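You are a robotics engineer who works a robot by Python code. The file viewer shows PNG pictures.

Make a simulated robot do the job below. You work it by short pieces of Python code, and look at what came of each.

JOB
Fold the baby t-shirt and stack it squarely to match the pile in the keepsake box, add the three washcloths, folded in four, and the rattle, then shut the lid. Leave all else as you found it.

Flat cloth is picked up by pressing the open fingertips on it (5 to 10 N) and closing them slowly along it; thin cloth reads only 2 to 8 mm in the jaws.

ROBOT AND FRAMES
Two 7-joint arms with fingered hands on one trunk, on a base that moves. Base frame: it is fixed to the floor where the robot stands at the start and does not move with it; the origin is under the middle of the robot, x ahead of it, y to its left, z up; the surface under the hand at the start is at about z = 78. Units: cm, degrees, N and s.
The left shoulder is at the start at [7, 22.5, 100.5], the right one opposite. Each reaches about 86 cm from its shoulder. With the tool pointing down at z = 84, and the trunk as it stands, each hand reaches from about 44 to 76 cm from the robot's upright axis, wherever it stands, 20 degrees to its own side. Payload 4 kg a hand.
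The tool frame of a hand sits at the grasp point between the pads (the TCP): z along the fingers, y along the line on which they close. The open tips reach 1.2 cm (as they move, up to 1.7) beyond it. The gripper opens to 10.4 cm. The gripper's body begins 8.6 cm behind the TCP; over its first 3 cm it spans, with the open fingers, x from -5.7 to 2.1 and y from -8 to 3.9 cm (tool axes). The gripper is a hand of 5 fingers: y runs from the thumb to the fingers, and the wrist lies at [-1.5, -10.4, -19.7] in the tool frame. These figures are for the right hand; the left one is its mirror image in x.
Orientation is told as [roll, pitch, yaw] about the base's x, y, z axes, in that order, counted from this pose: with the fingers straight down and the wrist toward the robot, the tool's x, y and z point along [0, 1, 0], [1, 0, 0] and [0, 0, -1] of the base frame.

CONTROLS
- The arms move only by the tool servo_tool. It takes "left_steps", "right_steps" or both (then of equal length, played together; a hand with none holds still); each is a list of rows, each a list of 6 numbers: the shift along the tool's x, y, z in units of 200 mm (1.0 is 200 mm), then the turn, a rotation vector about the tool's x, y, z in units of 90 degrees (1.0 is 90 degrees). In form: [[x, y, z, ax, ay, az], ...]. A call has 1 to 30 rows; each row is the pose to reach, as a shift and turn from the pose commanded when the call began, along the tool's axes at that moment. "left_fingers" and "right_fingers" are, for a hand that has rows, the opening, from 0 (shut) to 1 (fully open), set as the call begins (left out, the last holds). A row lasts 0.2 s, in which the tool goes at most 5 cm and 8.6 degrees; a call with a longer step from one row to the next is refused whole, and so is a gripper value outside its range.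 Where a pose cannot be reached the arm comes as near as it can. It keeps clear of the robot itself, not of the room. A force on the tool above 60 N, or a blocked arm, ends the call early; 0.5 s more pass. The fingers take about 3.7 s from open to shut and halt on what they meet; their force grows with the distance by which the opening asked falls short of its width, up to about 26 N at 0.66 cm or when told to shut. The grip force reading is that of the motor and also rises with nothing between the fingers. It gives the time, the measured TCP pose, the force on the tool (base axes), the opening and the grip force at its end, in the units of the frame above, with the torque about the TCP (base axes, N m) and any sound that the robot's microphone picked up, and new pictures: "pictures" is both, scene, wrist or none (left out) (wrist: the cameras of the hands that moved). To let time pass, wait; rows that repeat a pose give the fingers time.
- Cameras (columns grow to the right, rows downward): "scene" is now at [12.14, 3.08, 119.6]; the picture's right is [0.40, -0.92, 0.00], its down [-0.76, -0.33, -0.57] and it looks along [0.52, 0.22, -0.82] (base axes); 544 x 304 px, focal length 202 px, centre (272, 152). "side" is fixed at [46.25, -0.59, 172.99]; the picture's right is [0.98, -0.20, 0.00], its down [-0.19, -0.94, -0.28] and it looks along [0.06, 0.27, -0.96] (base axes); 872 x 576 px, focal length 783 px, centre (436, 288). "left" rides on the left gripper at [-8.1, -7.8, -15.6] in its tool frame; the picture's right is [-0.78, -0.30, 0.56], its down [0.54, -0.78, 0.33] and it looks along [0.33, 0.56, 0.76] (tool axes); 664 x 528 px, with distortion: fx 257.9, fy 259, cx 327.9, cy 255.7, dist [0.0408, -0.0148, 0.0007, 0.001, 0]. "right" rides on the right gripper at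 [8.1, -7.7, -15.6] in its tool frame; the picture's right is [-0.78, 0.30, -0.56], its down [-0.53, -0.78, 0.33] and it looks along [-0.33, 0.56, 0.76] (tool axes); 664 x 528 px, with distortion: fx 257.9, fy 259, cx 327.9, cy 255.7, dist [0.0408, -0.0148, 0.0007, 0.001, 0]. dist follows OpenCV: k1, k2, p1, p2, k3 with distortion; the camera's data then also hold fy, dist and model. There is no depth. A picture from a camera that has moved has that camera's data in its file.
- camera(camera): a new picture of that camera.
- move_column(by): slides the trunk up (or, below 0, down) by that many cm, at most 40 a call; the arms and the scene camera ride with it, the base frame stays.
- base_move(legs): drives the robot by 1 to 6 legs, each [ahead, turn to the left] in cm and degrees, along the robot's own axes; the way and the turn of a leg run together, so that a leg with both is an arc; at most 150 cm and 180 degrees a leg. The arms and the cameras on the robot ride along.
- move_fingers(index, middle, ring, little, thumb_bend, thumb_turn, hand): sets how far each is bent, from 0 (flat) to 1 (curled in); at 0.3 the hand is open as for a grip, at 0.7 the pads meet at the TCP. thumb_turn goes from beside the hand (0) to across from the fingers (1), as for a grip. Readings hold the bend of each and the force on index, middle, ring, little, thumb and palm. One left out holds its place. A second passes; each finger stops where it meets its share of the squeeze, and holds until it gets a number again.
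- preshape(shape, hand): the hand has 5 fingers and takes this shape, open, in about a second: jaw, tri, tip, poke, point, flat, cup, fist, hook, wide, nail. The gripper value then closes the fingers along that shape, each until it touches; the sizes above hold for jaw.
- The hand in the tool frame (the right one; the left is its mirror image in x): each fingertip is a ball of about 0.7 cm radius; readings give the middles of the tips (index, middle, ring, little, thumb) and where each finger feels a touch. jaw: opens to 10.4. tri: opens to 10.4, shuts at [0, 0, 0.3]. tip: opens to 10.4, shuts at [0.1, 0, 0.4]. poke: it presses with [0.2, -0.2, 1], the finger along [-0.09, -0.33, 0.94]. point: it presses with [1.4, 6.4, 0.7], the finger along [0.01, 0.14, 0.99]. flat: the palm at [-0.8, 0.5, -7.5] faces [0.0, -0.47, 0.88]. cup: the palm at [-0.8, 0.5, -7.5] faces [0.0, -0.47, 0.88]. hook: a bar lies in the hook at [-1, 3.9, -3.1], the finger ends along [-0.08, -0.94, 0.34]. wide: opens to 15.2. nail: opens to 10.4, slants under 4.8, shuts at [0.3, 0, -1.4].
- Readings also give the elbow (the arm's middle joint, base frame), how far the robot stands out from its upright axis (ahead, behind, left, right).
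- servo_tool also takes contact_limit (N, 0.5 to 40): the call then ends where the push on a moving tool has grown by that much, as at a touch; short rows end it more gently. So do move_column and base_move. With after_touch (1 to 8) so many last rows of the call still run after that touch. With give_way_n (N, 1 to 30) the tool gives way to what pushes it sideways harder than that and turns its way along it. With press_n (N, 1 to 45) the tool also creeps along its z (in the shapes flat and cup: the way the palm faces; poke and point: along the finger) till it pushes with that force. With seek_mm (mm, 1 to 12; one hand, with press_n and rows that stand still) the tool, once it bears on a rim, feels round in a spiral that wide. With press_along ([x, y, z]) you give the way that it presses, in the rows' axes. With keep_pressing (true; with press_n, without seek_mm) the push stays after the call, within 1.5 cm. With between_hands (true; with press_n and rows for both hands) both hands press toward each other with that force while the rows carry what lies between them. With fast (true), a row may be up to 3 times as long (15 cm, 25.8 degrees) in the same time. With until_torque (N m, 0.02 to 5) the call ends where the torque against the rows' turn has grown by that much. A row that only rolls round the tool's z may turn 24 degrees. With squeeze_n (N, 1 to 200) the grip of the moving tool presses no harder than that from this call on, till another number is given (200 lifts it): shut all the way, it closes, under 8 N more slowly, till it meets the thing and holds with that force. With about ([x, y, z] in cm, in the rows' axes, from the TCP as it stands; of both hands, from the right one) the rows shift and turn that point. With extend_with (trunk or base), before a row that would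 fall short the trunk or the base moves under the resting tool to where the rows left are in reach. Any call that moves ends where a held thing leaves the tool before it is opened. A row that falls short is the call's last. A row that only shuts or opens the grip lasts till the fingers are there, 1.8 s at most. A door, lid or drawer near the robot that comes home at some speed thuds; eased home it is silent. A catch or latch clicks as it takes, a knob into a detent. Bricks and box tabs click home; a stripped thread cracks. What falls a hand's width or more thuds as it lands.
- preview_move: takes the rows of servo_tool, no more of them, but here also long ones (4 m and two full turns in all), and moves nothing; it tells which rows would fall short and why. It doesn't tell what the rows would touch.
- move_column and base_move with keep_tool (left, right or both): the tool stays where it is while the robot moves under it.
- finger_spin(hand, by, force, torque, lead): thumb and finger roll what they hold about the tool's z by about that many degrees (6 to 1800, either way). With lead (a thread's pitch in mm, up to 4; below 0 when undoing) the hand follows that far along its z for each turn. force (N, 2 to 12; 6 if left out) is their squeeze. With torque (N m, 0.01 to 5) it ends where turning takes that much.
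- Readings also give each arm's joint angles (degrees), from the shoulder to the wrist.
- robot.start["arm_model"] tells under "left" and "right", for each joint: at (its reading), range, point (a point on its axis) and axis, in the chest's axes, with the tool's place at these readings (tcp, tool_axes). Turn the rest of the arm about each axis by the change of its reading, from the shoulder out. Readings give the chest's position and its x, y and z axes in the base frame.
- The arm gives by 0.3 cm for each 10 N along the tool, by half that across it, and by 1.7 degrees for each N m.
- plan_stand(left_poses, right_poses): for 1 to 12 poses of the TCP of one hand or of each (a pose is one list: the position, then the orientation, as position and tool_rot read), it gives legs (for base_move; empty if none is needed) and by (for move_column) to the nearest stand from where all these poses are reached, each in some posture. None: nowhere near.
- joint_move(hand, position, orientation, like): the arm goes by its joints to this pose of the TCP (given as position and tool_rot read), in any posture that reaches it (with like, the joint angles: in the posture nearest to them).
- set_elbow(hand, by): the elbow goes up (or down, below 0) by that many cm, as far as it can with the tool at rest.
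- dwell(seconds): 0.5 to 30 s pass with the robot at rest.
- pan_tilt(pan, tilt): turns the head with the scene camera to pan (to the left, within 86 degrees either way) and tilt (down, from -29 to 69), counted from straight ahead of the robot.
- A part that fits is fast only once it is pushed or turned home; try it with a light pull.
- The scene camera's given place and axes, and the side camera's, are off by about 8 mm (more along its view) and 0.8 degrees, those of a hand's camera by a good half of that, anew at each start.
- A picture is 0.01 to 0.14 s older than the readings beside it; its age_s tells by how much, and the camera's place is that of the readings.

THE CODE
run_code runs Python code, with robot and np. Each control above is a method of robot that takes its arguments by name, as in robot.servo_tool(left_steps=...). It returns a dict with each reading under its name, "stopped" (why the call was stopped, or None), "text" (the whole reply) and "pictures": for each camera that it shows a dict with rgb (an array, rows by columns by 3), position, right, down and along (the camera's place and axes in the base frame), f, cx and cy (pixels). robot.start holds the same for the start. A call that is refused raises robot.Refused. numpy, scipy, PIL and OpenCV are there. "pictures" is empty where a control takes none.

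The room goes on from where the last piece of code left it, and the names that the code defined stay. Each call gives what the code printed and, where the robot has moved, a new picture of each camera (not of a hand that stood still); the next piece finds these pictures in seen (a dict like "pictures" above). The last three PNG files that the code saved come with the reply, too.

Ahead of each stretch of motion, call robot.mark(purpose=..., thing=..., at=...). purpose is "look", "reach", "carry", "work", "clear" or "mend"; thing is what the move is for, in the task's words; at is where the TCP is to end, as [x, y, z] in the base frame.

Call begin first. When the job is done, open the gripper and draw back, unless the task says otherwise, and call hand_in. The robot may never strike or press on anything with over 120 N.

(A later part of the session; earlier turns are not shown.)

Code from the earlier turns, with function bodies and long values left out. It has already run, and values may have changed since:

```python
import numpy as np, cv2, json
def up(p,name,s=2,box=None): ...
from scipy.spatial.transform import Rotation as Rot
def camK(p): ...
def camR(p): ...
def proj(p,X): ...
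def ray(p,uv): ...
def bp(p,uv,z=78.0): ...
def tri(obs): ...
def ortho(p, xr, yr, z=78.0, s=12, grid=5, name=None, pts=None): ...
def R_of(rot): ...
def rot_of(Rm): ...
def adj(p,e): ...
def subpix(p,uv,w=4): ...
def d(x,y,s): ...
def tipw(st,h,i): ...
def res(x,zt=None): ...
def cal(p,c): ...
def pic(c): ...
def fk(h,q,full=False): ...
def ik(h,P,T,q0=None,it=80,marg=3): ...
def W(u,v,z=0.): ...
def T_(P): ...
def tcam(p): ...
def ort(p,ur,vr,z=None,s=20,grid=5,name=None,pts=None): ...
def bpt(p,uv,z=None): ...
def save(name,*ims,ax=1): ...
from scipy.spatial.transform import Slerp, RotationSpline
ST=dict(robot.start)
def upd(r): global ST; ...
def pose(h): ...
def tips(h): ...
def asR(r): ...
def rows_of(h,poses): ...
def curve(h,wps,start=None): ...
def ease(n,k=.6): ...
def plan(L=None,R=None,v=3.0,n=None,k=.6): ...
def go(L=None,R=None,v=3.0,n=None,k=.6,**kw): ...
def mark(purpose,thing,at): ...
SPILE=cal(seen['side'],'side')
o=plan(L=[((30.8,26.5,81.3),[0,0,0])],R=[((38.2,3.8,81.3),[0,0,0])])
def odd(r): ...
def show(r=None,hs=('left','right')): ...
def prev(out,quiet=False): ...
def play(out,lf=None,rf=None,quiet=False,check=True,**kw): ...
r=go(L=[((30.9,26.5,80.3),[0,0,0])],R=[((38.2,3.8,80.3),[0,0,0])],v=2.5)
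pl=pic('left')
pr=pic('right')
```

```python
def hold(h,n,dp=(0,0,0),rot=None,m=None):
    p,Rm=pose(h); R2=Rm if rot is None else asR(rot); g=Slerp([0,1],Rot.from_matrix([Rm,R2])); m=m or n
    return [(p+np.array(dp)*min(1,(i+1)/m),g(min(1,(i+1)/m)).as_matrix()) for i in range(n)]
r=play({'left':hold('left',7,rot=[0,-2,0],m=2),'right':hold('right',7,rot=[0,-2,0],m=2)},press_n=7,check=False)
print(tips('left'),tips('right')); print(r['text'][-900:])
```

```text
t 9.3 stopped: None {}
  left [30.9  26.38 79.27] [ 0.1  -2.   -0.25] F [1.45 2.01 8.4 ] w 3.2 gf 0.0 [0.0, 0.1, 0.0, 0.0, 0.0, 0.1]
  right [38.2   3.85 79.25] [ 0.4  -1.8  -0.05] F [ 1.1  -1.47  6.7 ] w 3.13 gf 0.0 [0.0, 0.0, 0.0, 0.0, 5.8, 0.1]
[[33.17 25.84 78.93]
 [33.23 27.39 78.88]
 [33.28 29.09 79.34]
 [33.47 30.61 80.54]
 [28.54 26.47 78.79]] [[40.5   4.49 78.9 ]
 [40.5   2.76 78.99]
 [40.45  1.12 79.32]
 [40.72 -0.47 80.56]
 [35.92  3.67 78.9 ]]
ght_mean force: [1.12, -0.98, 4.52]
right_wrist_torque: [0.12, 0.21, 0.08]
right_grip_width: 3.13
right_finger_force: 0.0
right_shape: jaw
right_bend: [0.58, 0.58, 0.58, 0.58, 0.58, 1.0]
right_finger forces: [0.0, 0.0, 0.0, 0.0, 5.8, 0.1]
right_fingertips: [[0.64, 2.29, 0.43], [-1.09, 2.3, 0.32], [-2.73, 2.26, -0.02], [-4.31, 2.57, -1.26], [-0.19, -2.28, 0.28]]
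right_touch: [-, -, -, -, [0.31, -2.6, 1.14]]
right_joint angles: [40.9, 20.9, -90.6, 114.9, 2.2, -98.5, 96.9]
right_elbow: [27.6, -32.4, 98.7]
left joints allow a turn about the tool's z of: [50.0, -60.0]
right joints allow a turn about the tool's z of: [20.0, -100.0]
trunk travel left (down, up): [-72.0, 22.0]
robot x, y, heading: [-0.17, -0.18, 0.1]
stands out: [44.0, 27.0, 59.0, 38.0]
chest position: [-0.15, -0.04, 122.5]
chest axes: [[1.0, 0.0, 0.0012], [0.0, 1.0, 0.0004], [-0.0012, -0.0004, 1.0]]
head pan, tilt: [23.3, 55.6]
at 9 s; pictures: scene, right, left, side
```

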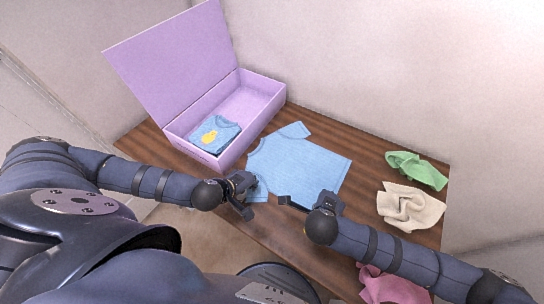

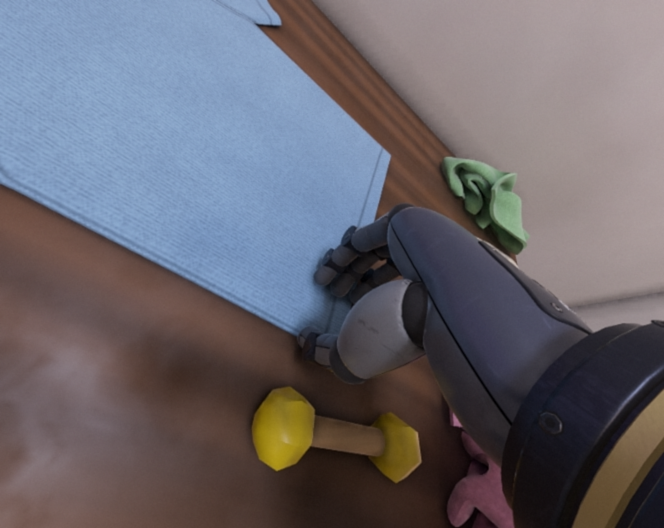

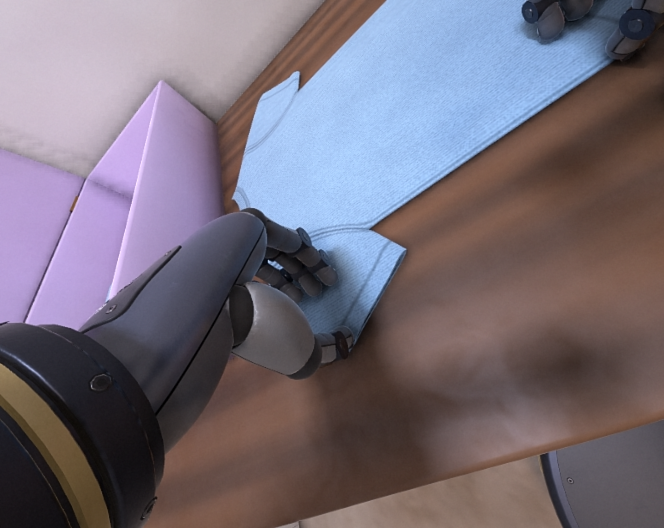

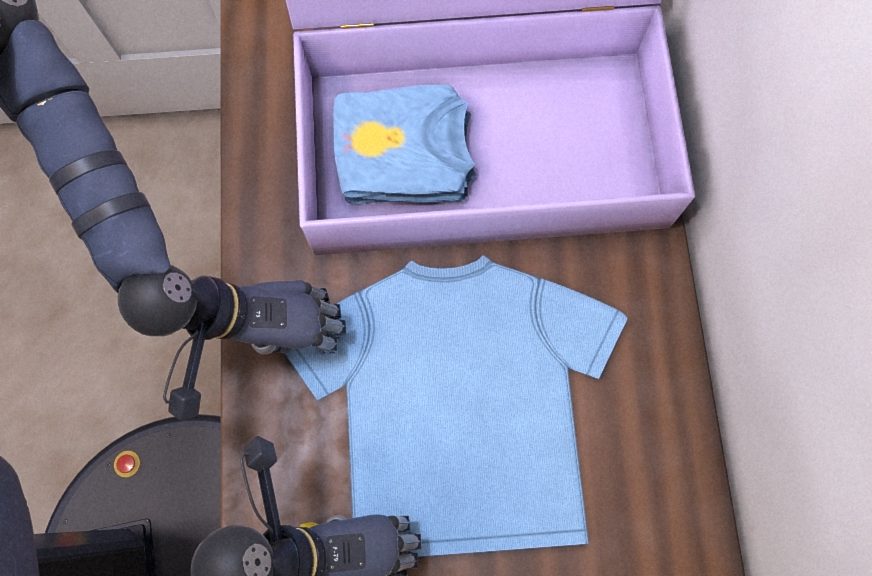

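```python
mark('work','baby t-shirt',(32.2,26.4,79.2))
r=play({'left':hold('left',9,(1.3,0,0),rot=[0,-1,0],m=6),'right':hold('right',9,(1.3,0,0),rot=[0,0,0],m=5)},lf=0,rf=0,press_n=7,check=False)
print(tips('left'),tips('right'))
def zoomhands(hs=('left','right'),name='a.png',s=4):
    ims=[]
    for h in hs:
        p=pic(h); bx=(235,220,435,420) if h=='left' else (220,220,420,420)
        ims.append(cv2.resize(p['rgb'][bx[1]:bx[3],bx[0]:bx[2]],None,fx=s,fy=s,interpolation=cv2.INTER_CUBIC))
    save(name,*ims)
zoomhands()
```

```text
t 11.7 stopped: None {}
  left [32.22 26.39 79.24] [-0.3  -1.2   0.15] F [0.64 2.   2.6 ] w 0.0 gf 25.6 [0.1, 0.0, 0.0, 0.0, 0.0, 0.0]
  right [39.5   3.85 79.28] [-0.3  -0.4   0.05] F [ 0.11 -0.79  6.7 ] w 0.0 gf 26.2 [0.1, 0.0, 0.0, 0.0, 0.2, 0.1]
[[32.61 25.8  78.74]
 [32.52 27.64 78.87]
 [32.23 29.05 79.15]
 [32.44 30.7  80.37]
 [31.63 26.55 78.92]] [[39.89  4.45 78.9 ]
 [39.8   2.8  78.94]
 [39.43  1.11 79.21]
 [39.68 -0.4  80.49]
 [38.46  3.9  78.85]]
at 12 s; pictures: scene, right, left, side, a.png
```

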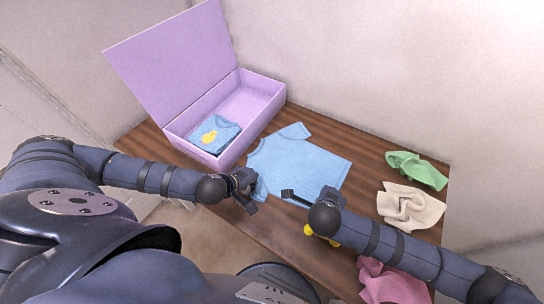

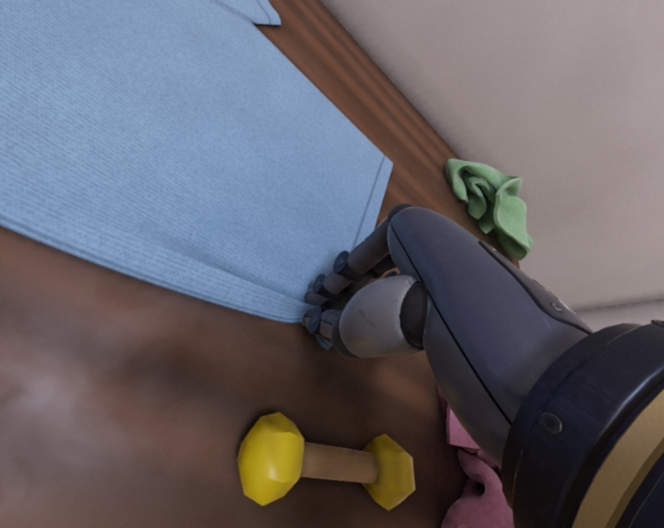

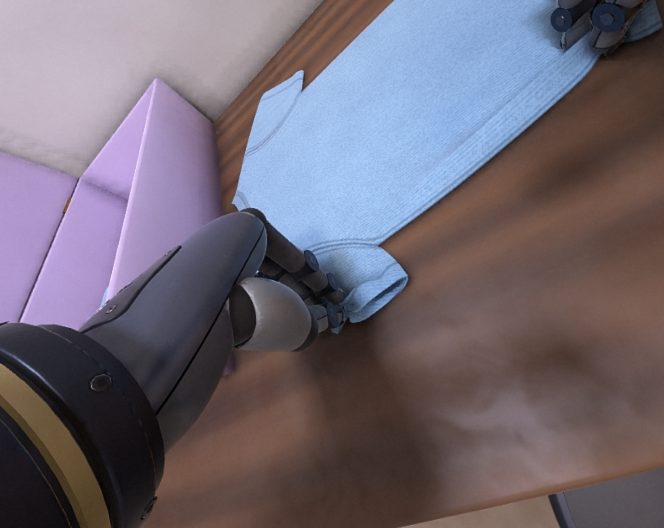

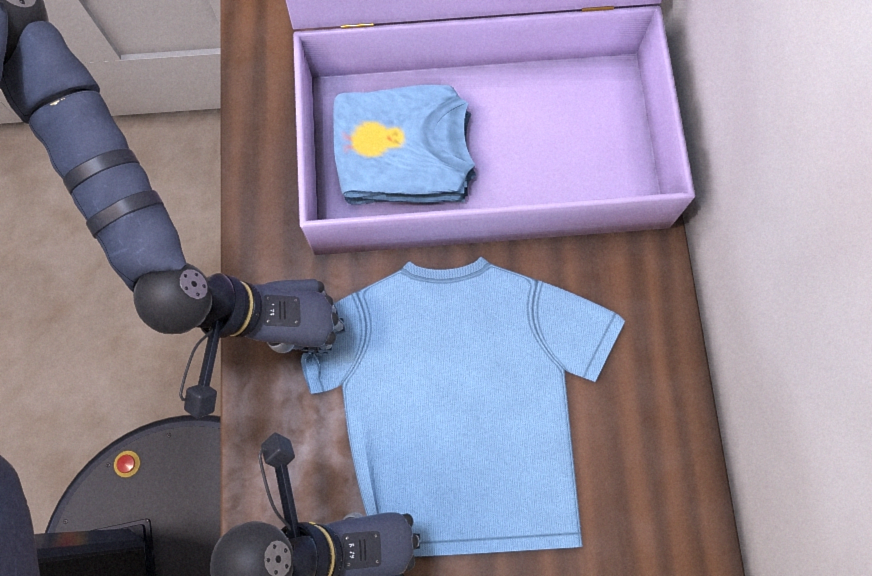

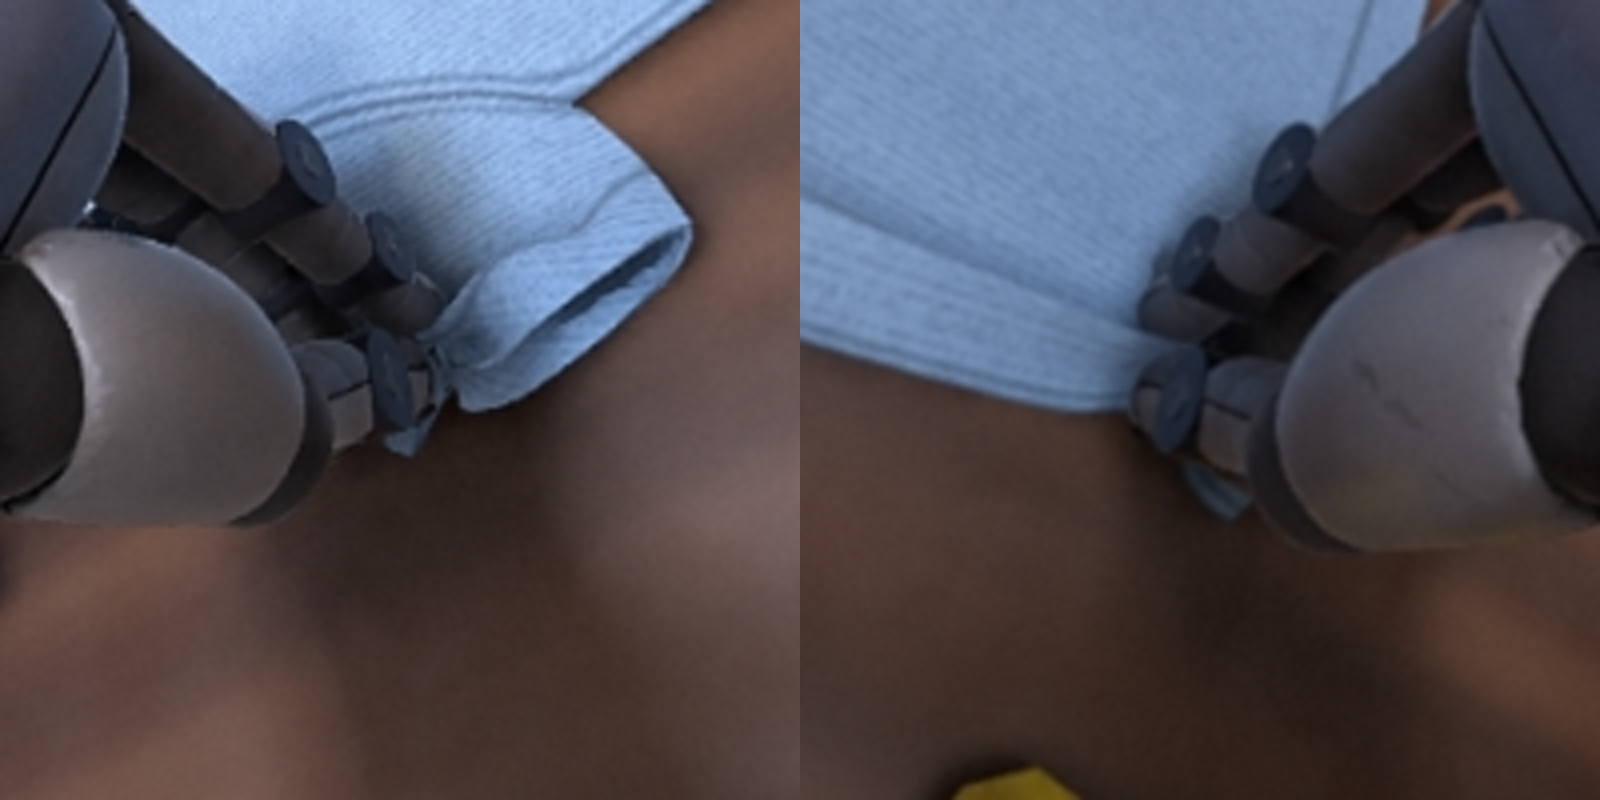

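```python
def arc(h,end,height,n,rot=None,k=.6,pw=1.0):
    p,Rm=pose(h); end=np.array(end,float); R2=Rm if rot is None else asR(rot); g=Slerp([0,1],Rot.from_matrix([Rm,R2])); out=[]
    for a in ease(n,k):
        f=(1-np.cos(np.pi*a))/2; f=.75*f+.25*a
        q=p+(end-p)*f; q[2]+=height*np.sin(np.pi*a)**pw if a<1 else 0
        out.append((q,g(min(a,1)).as_matrix()))
    return out
o={'left':arc('left',(50.2,26.4,80.2),6.5,14,[0,20,0]),'right':arc('right',(42.8,3.85,80.2),2.2,14,[0,20,0])}
if prev(o):
    mark('work','baby t-shirt',(50.2,26.4,80.2))
    r=play(o); print(ST['left_joint angles'],ST['right_joint angles'])
    zoomhands()
    ort(pic('side'),(25,75),(-5,42),s=20,name='b.png')
```

```text
every row is in reach
t 14.9 stopped: None {}
  left [50.21 26.45 80.  ] [ 0.1  20.   -0.25] F [1.56 3.44 1.8 ] w 0.0 gf 25.8 [0.0, 0.1, 0.0, 0.0, 0.0, 0.0]
  right [42.86  3.82 79.81] [ 0.1  20.6   0.15] F [1.39 0.18 1.2 ] w 0.0 gf 25.8 [0.0, 0.1, 0.0, 0.1, 0.0, 0.1]
[54.1, 41.2, -74.3, 90.4, 51.8, -68.6, 42.7] [45.4, 20.7, -74.9, 101.9, 32.8, -92.0, 80.2]
at 15 s; pictures: scene, right, left, side, a.png, b.png
```

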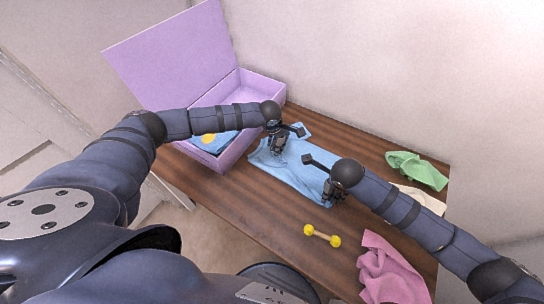

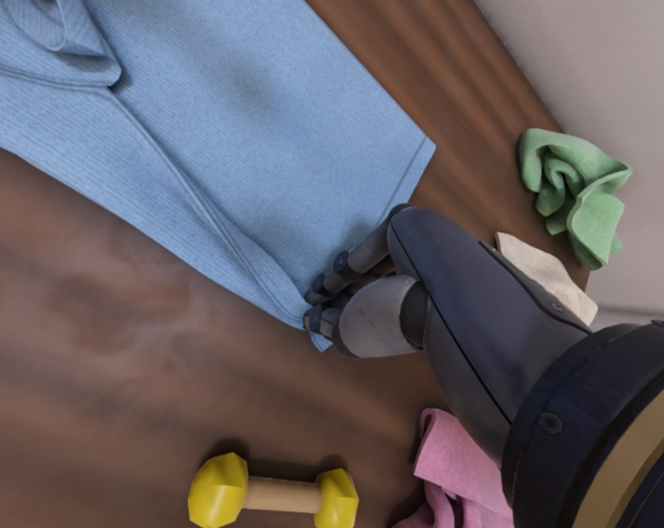

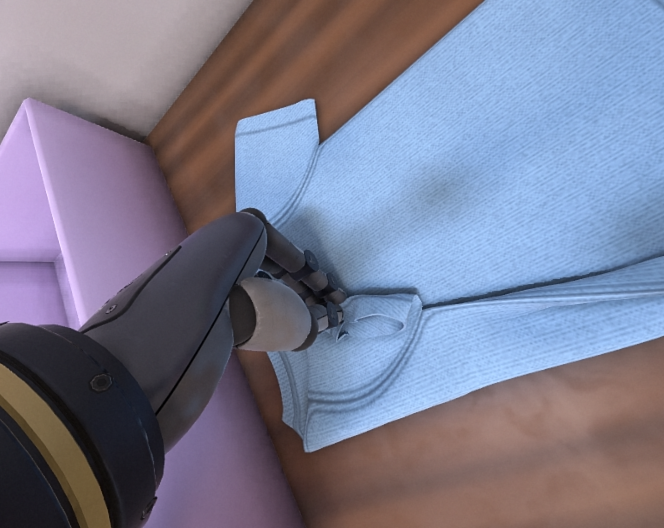

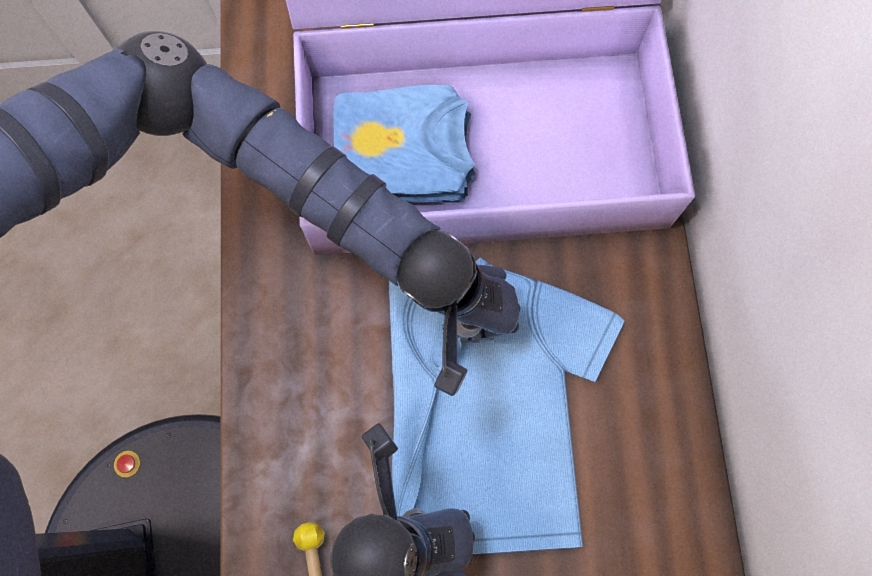

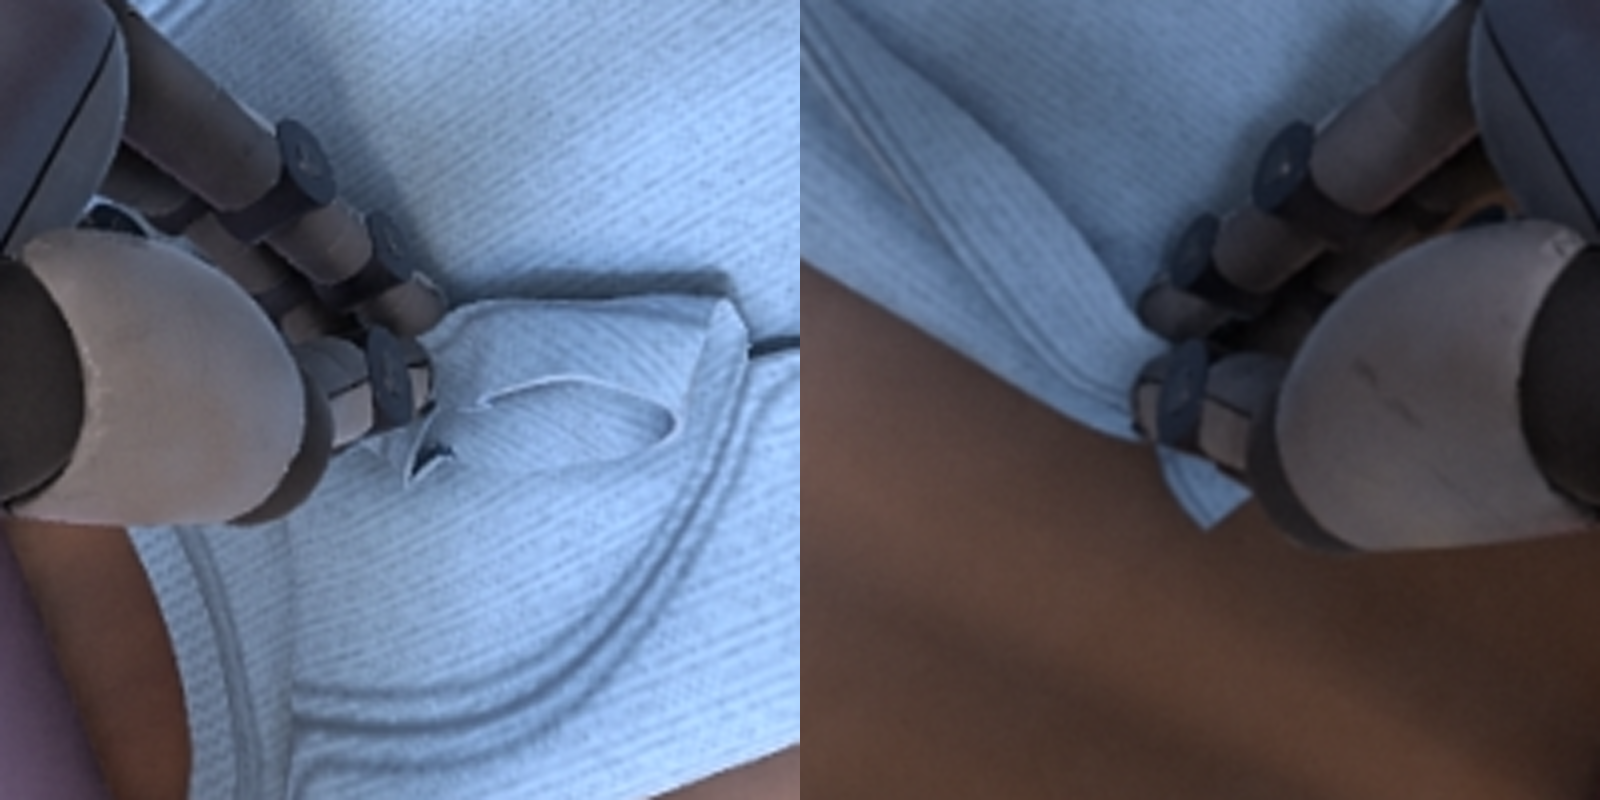

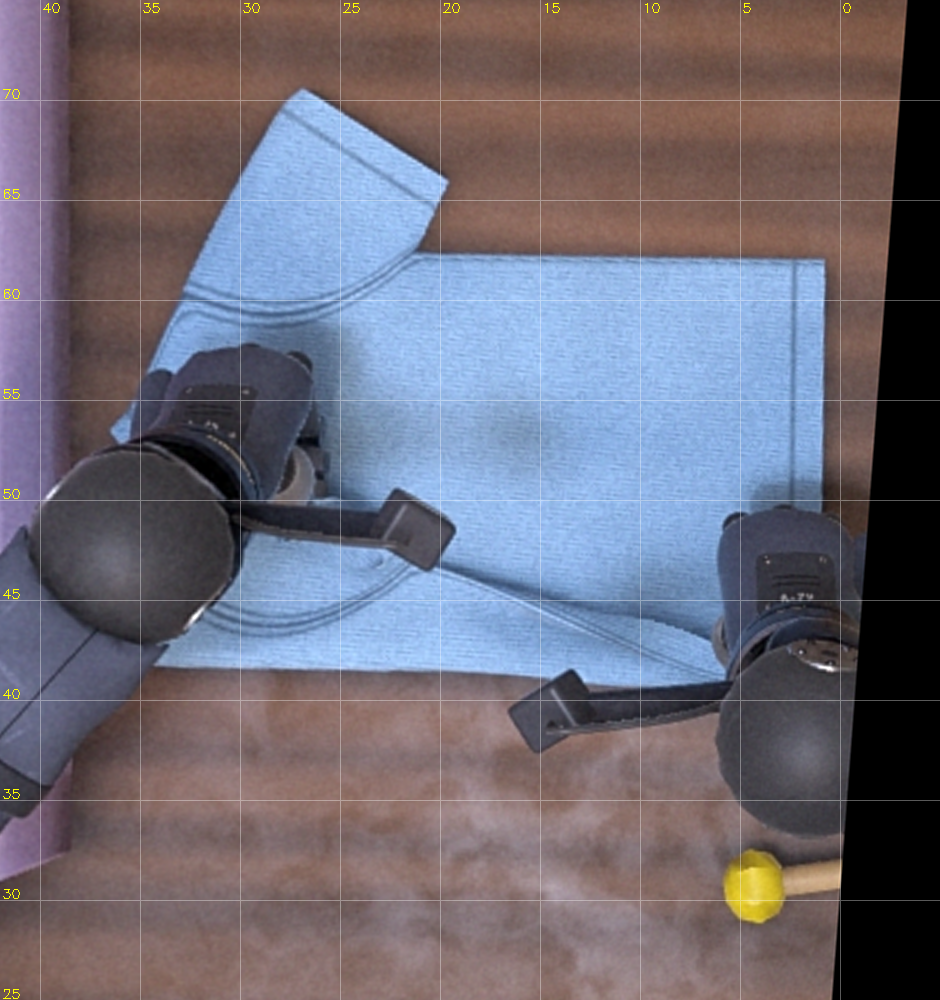

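```python
mark('work','baby t-shirt',(51.2,26.4,80.0))
r=go(L=[((51.2,26.4,80.0),[0,-6,0])],R=[((43.8,3.85,79.95),[0,-6,0])],n=5,lf=.2,rf=.2)
print(tips('left')[[0,1,4]],tips('right')[[0,1,4]])
zoomhands()
```

```text
t 16.3 stopped: None {}
  left [51.15 26.48 79.92] [-0.1  -5.9   0.25] F [1.48 1.81 0.8 ] w 2.12 gf 0.1 [0.0, 0.0, 0.0, 0.0, 0.0, 0.1]
  right [43.71  3.81 79.92] [-0.2  -6.    0.05] F [ 0.73  1.31 -1.6 ] w 2.19 gf 0.0 [0.1, 0.0, 0.1, 0.0, 0.1, 0.1]
[[52.89 25.89 79.67]
 [52.98 27.56 79.68]
 [49.28 26.42 79.41]] [[45.4   4.41 79.67]
 [45.53  2.65 79.7 ]
 [41.8   3.86 79.41]]
at 17 s; pictures: scene, right, left, side, a.png
```

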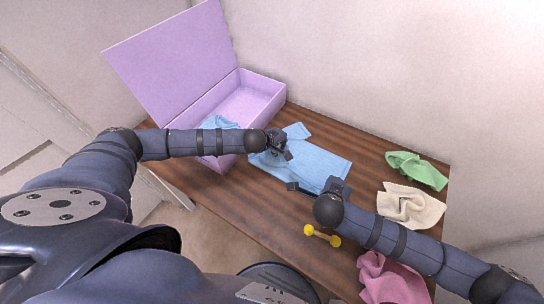

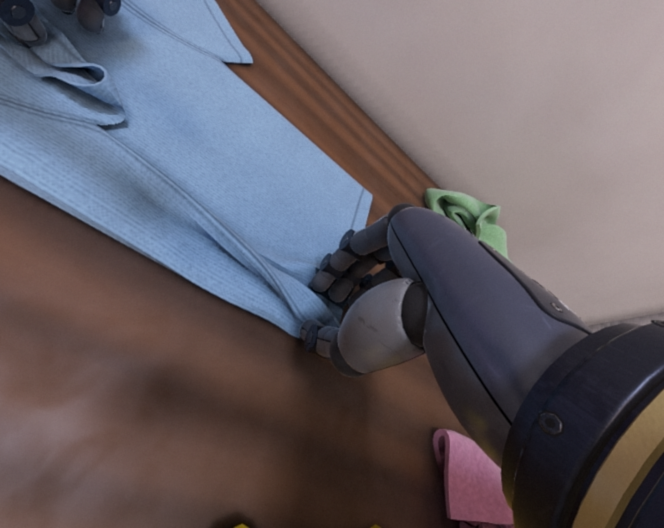

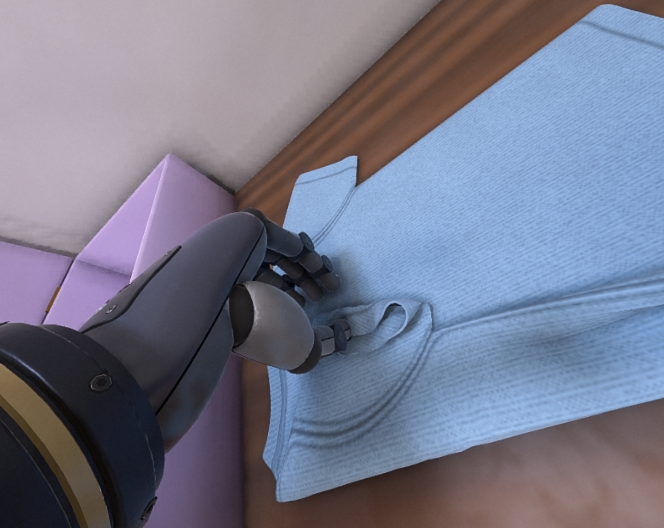

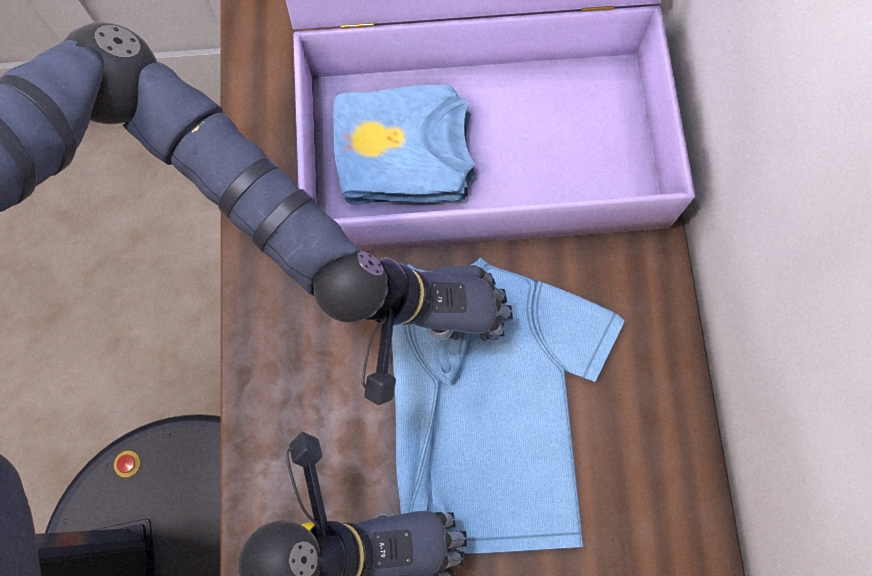

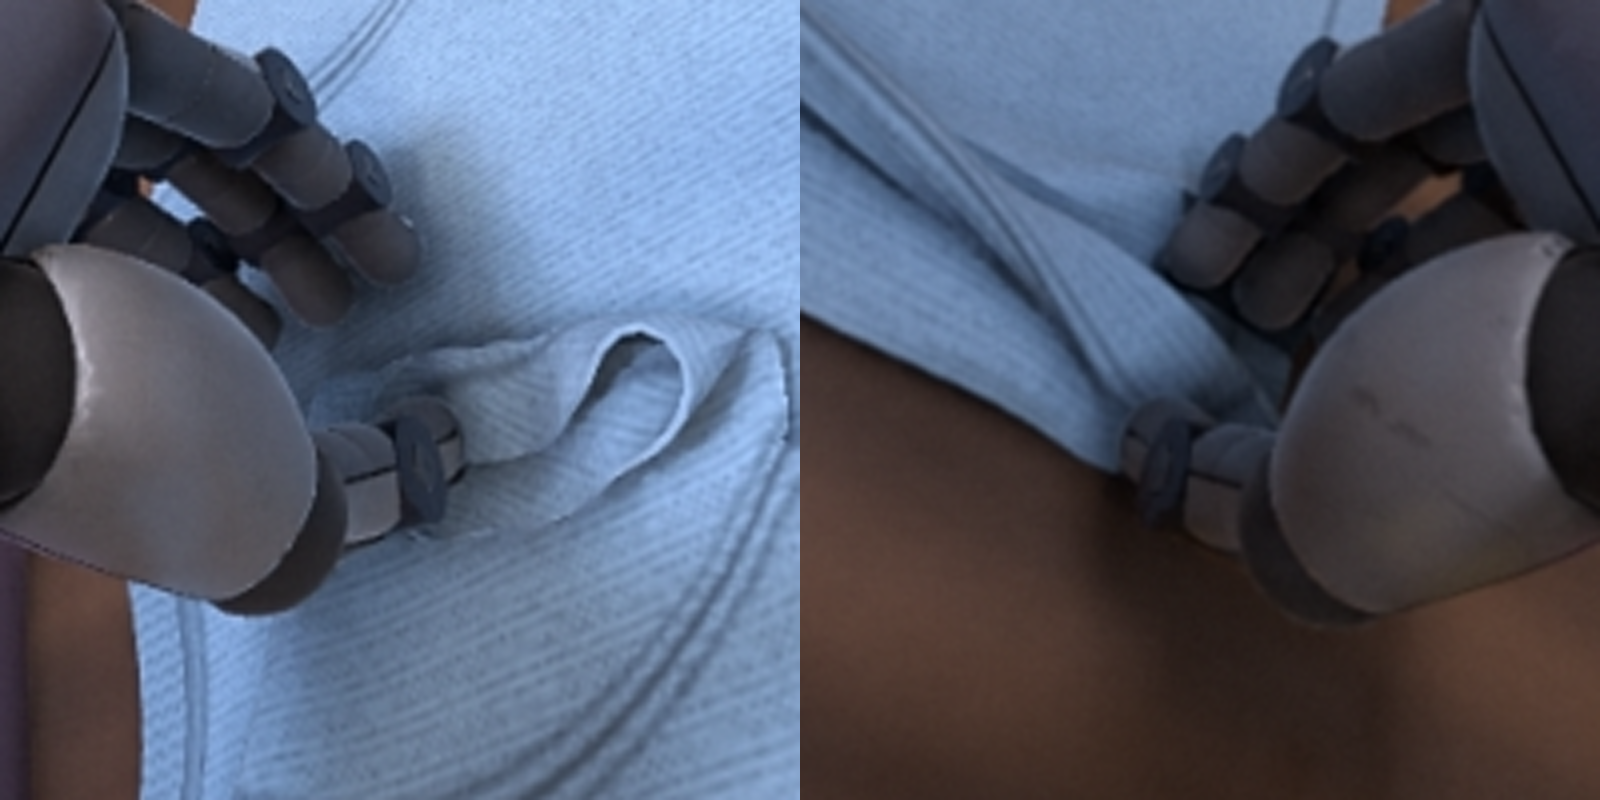

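```python
mark('work','baby t-shirt',(54,26.4,80.2))
r=go(L=[((54.0,26.4,80.15),[0,-14,0])],R=[((46.6,3.85,80.15),[0,-14,0])],n=5)
print(tips('left')[[0,1,4]],tips('right')[[0,1,4]])
zoomhands()
```

```text
t 18.0 stopped: None {}
  left [54.07 26.37 80.22] [  0.4  -14.     0.15] F [-0.84  1.    0.  ] w 2.31 gf 0.0 [0.1, 0.0, 0.0, 0.1, 0.0, 0.1]
  right [46.67  3.82 80.23] [  0.2  -14.2   -0.05] F [ 0.21  0.73 -1.3 ] w 2.19 gf 0.0 [0.1, 0.0, 0.0, 0.0, 0.0, 0.0]
[[55.83 25.78 80.21]
 [55.92 27.45 80.25]
 [52.3  26.44 79.54]] [[48.39  4.42 80.23]
 [48.51  2.66 80.27]
 [44.86  3.88 79.45]]
at 18 s; pictures: scene, right, left, side, a.png
```

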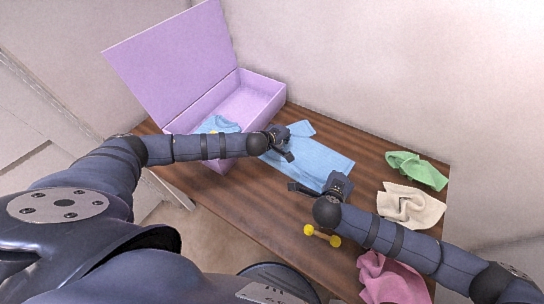

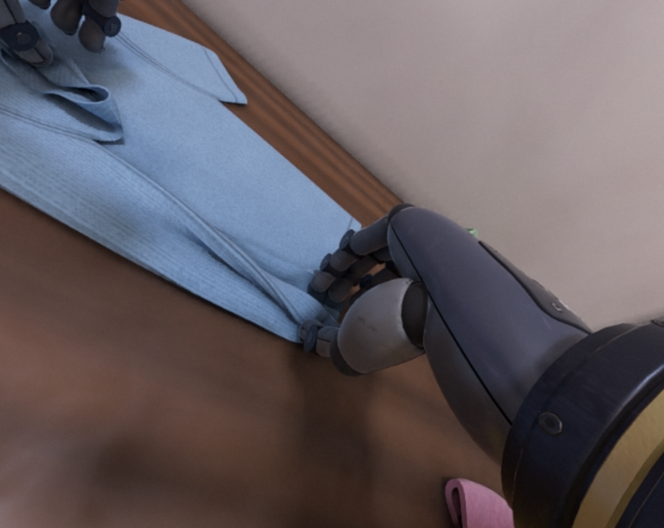

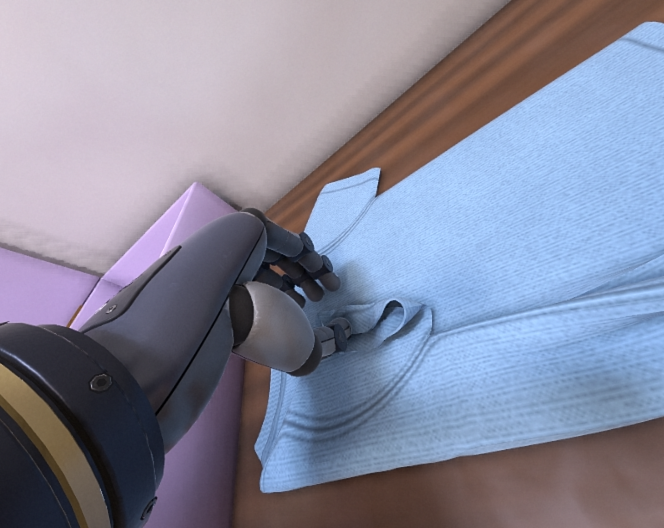

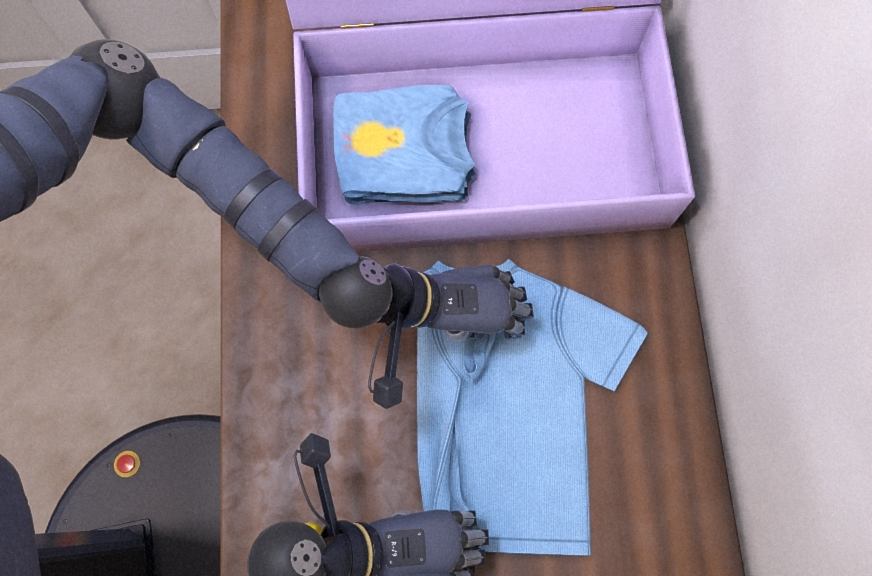

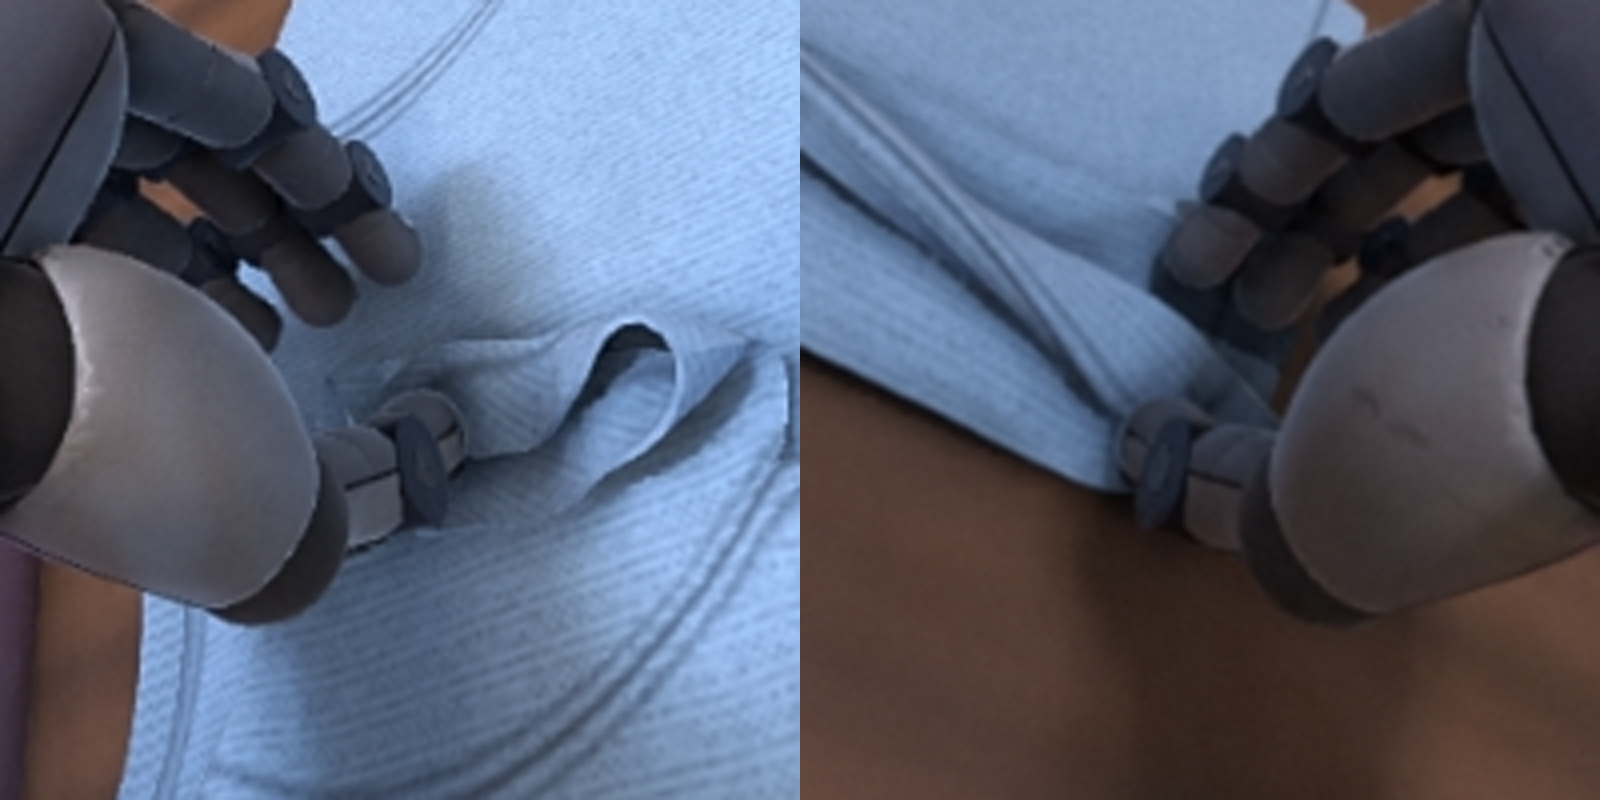

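```python
mark('clear','baby t-shirt',(56,26.4,87))
r=go(L=[((54.2,26.4,83),[0,-11,0]),((56.0,26.4,87),[0,-5,0])],R=[((46.8,3.7,83),[0,-11,0]),((49,2.5,87),[0,-5,0])],n=5,lf=.25,rf=.25)
pl=pic('left');pr=pic('right')
save('a.png',ort(pl,(38,76),(-2,40),s=20),ort(pr,(38,76),(-2,40),s=20))
```

```text
t 19.6 stopped: None {}
  left [56.02 26.48 86.98] [-0.2  -5.   -0.15] F [ 0.58  1.69 -1.1 ] w 2.65 gf 0.0 [0.1, 0.0, 0.1, 0.1, 0.0, 0.1]
  right [49.    2.59 87.01] [-0.1  -4.8   0.15] F [ 0.99  1.64 -0.1 ] w 2.58 gf 0.1 [0.0, 0.1, 0.1, 0.1, 0.0, 0.0]
at 20 s; pictures: scene, right, left, side, a.png
```

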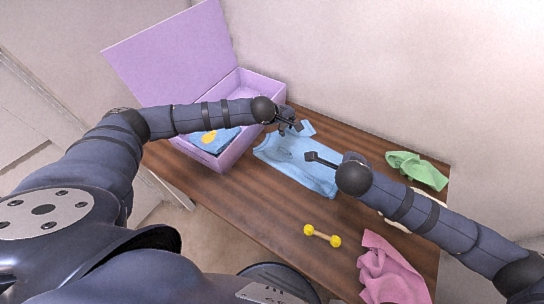

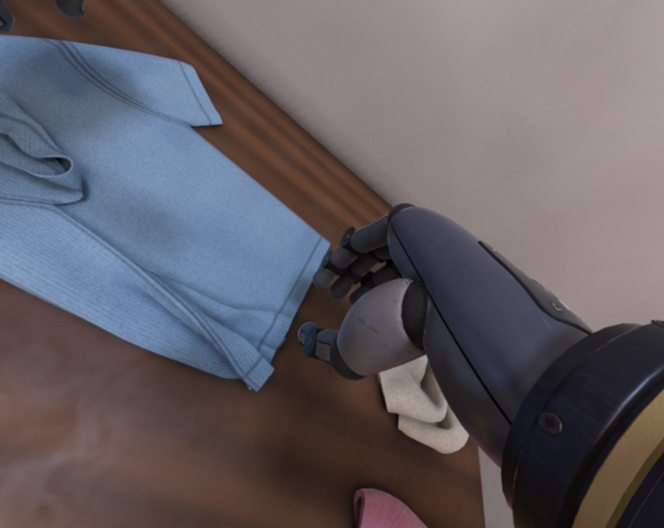

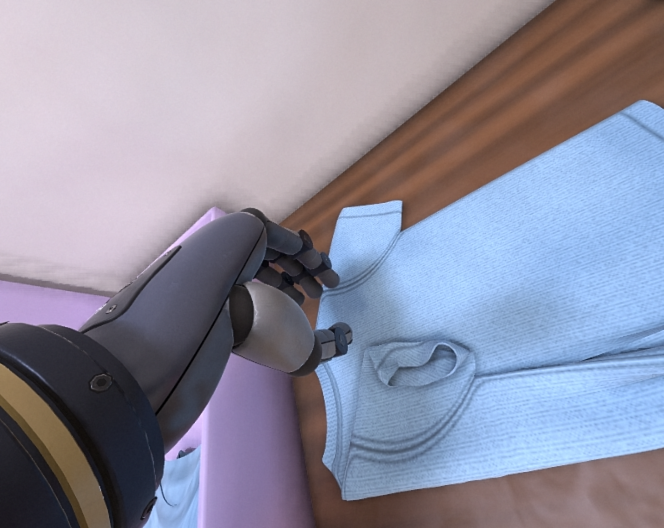

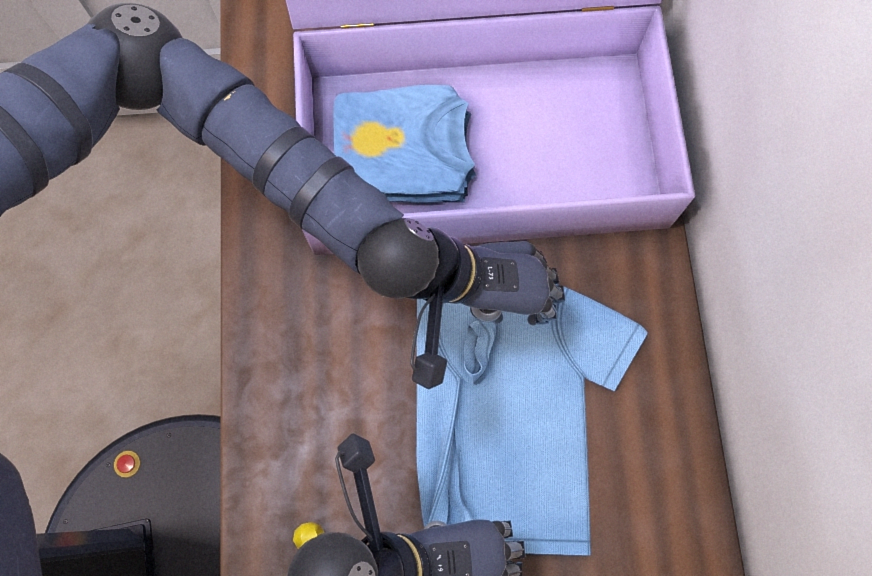

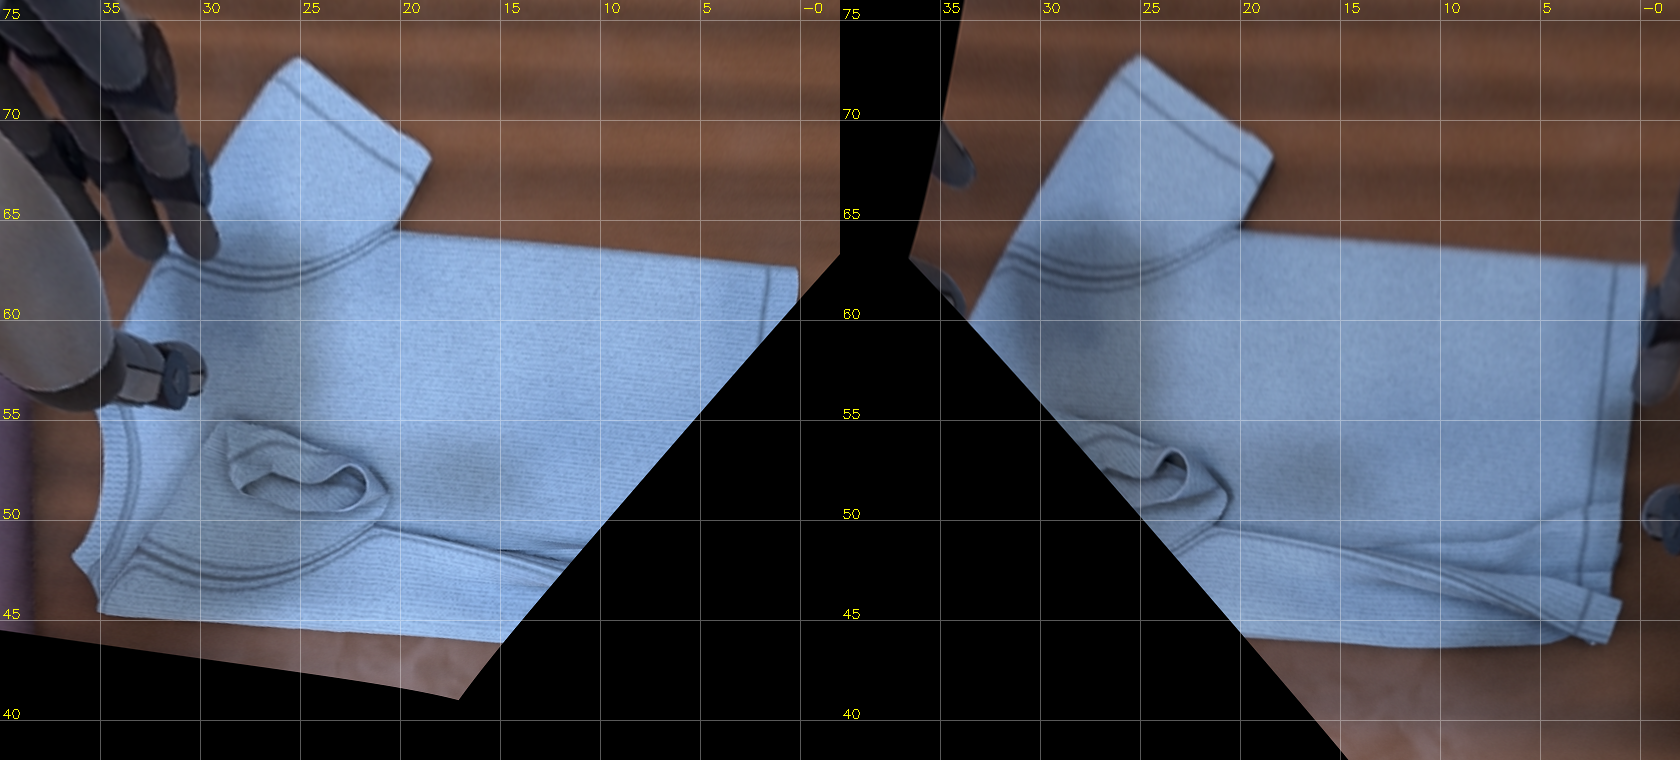

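```python
mark('reach','baby t-shirt',(70.1,24.3,79.3))
r=go(L=[((68.5,24.6,83.5),[0,-2,-3]),((70.1,24.3,79.9),[0,-1,-4])],R=[((59.5,2.0,83.5),[0,-2,-3]),((60.9,2.0,79.9),[0,-1,-4])],v=2.4,lf=.215,rf=.215)
r=play({'left':hold('left',5),'right':hold('right',5)},press_n=7,check=False)
print(tips('left')[[0,1,4]],tips('right')[[0,1,4]])
zoomhands()
```

```text
t 21.7 stopped: None {}
  left [70.12 24.21 79.89] [ 0.1  -0.9  -4.15] F [0.48 1.68 0.4 ] w 2.16 gf 0.1 [0.1, 0.1, 0.1, 0.0, 0.0, 0.0]
  right [60.95  1.89 79.91] [ 0.   -1.3  -4.35] F [ 1.06  0.34 -0.5 ] w 2.16 gf 0.0 [0.1, 0.0, 0.0, 0.0, 0.0, 0.0]
t 23.2 stopped: None {}
  left [70.08 24.22 79.19] [ 0.1  -1.2  -4.05] F [0.56 2.6  7.2 ] w 2.23 gf 0.0 [0.0, 0.0, 0.0, 0.0, 0.0, 0.1]
  right [60.9   1.96 79.33] [ 0.2  -1.3  -4.15] F [-0.07 -0.21  7.  ] w 2.14 gf 0.0 [0.1, 0.0, 0.0, 0.0, 0.0, 0.1]
[[71.88 23.47 78.8 ]
 [72.   25.21 78.81]
 [68.07 24.36 78.97]] [[62.74  2.39 78.94]
 [62.67  0.73 79.  ]
 [59.05  2.08 79.  ]]
at 23 s; pictures: scene, right, left, side, a.png
```

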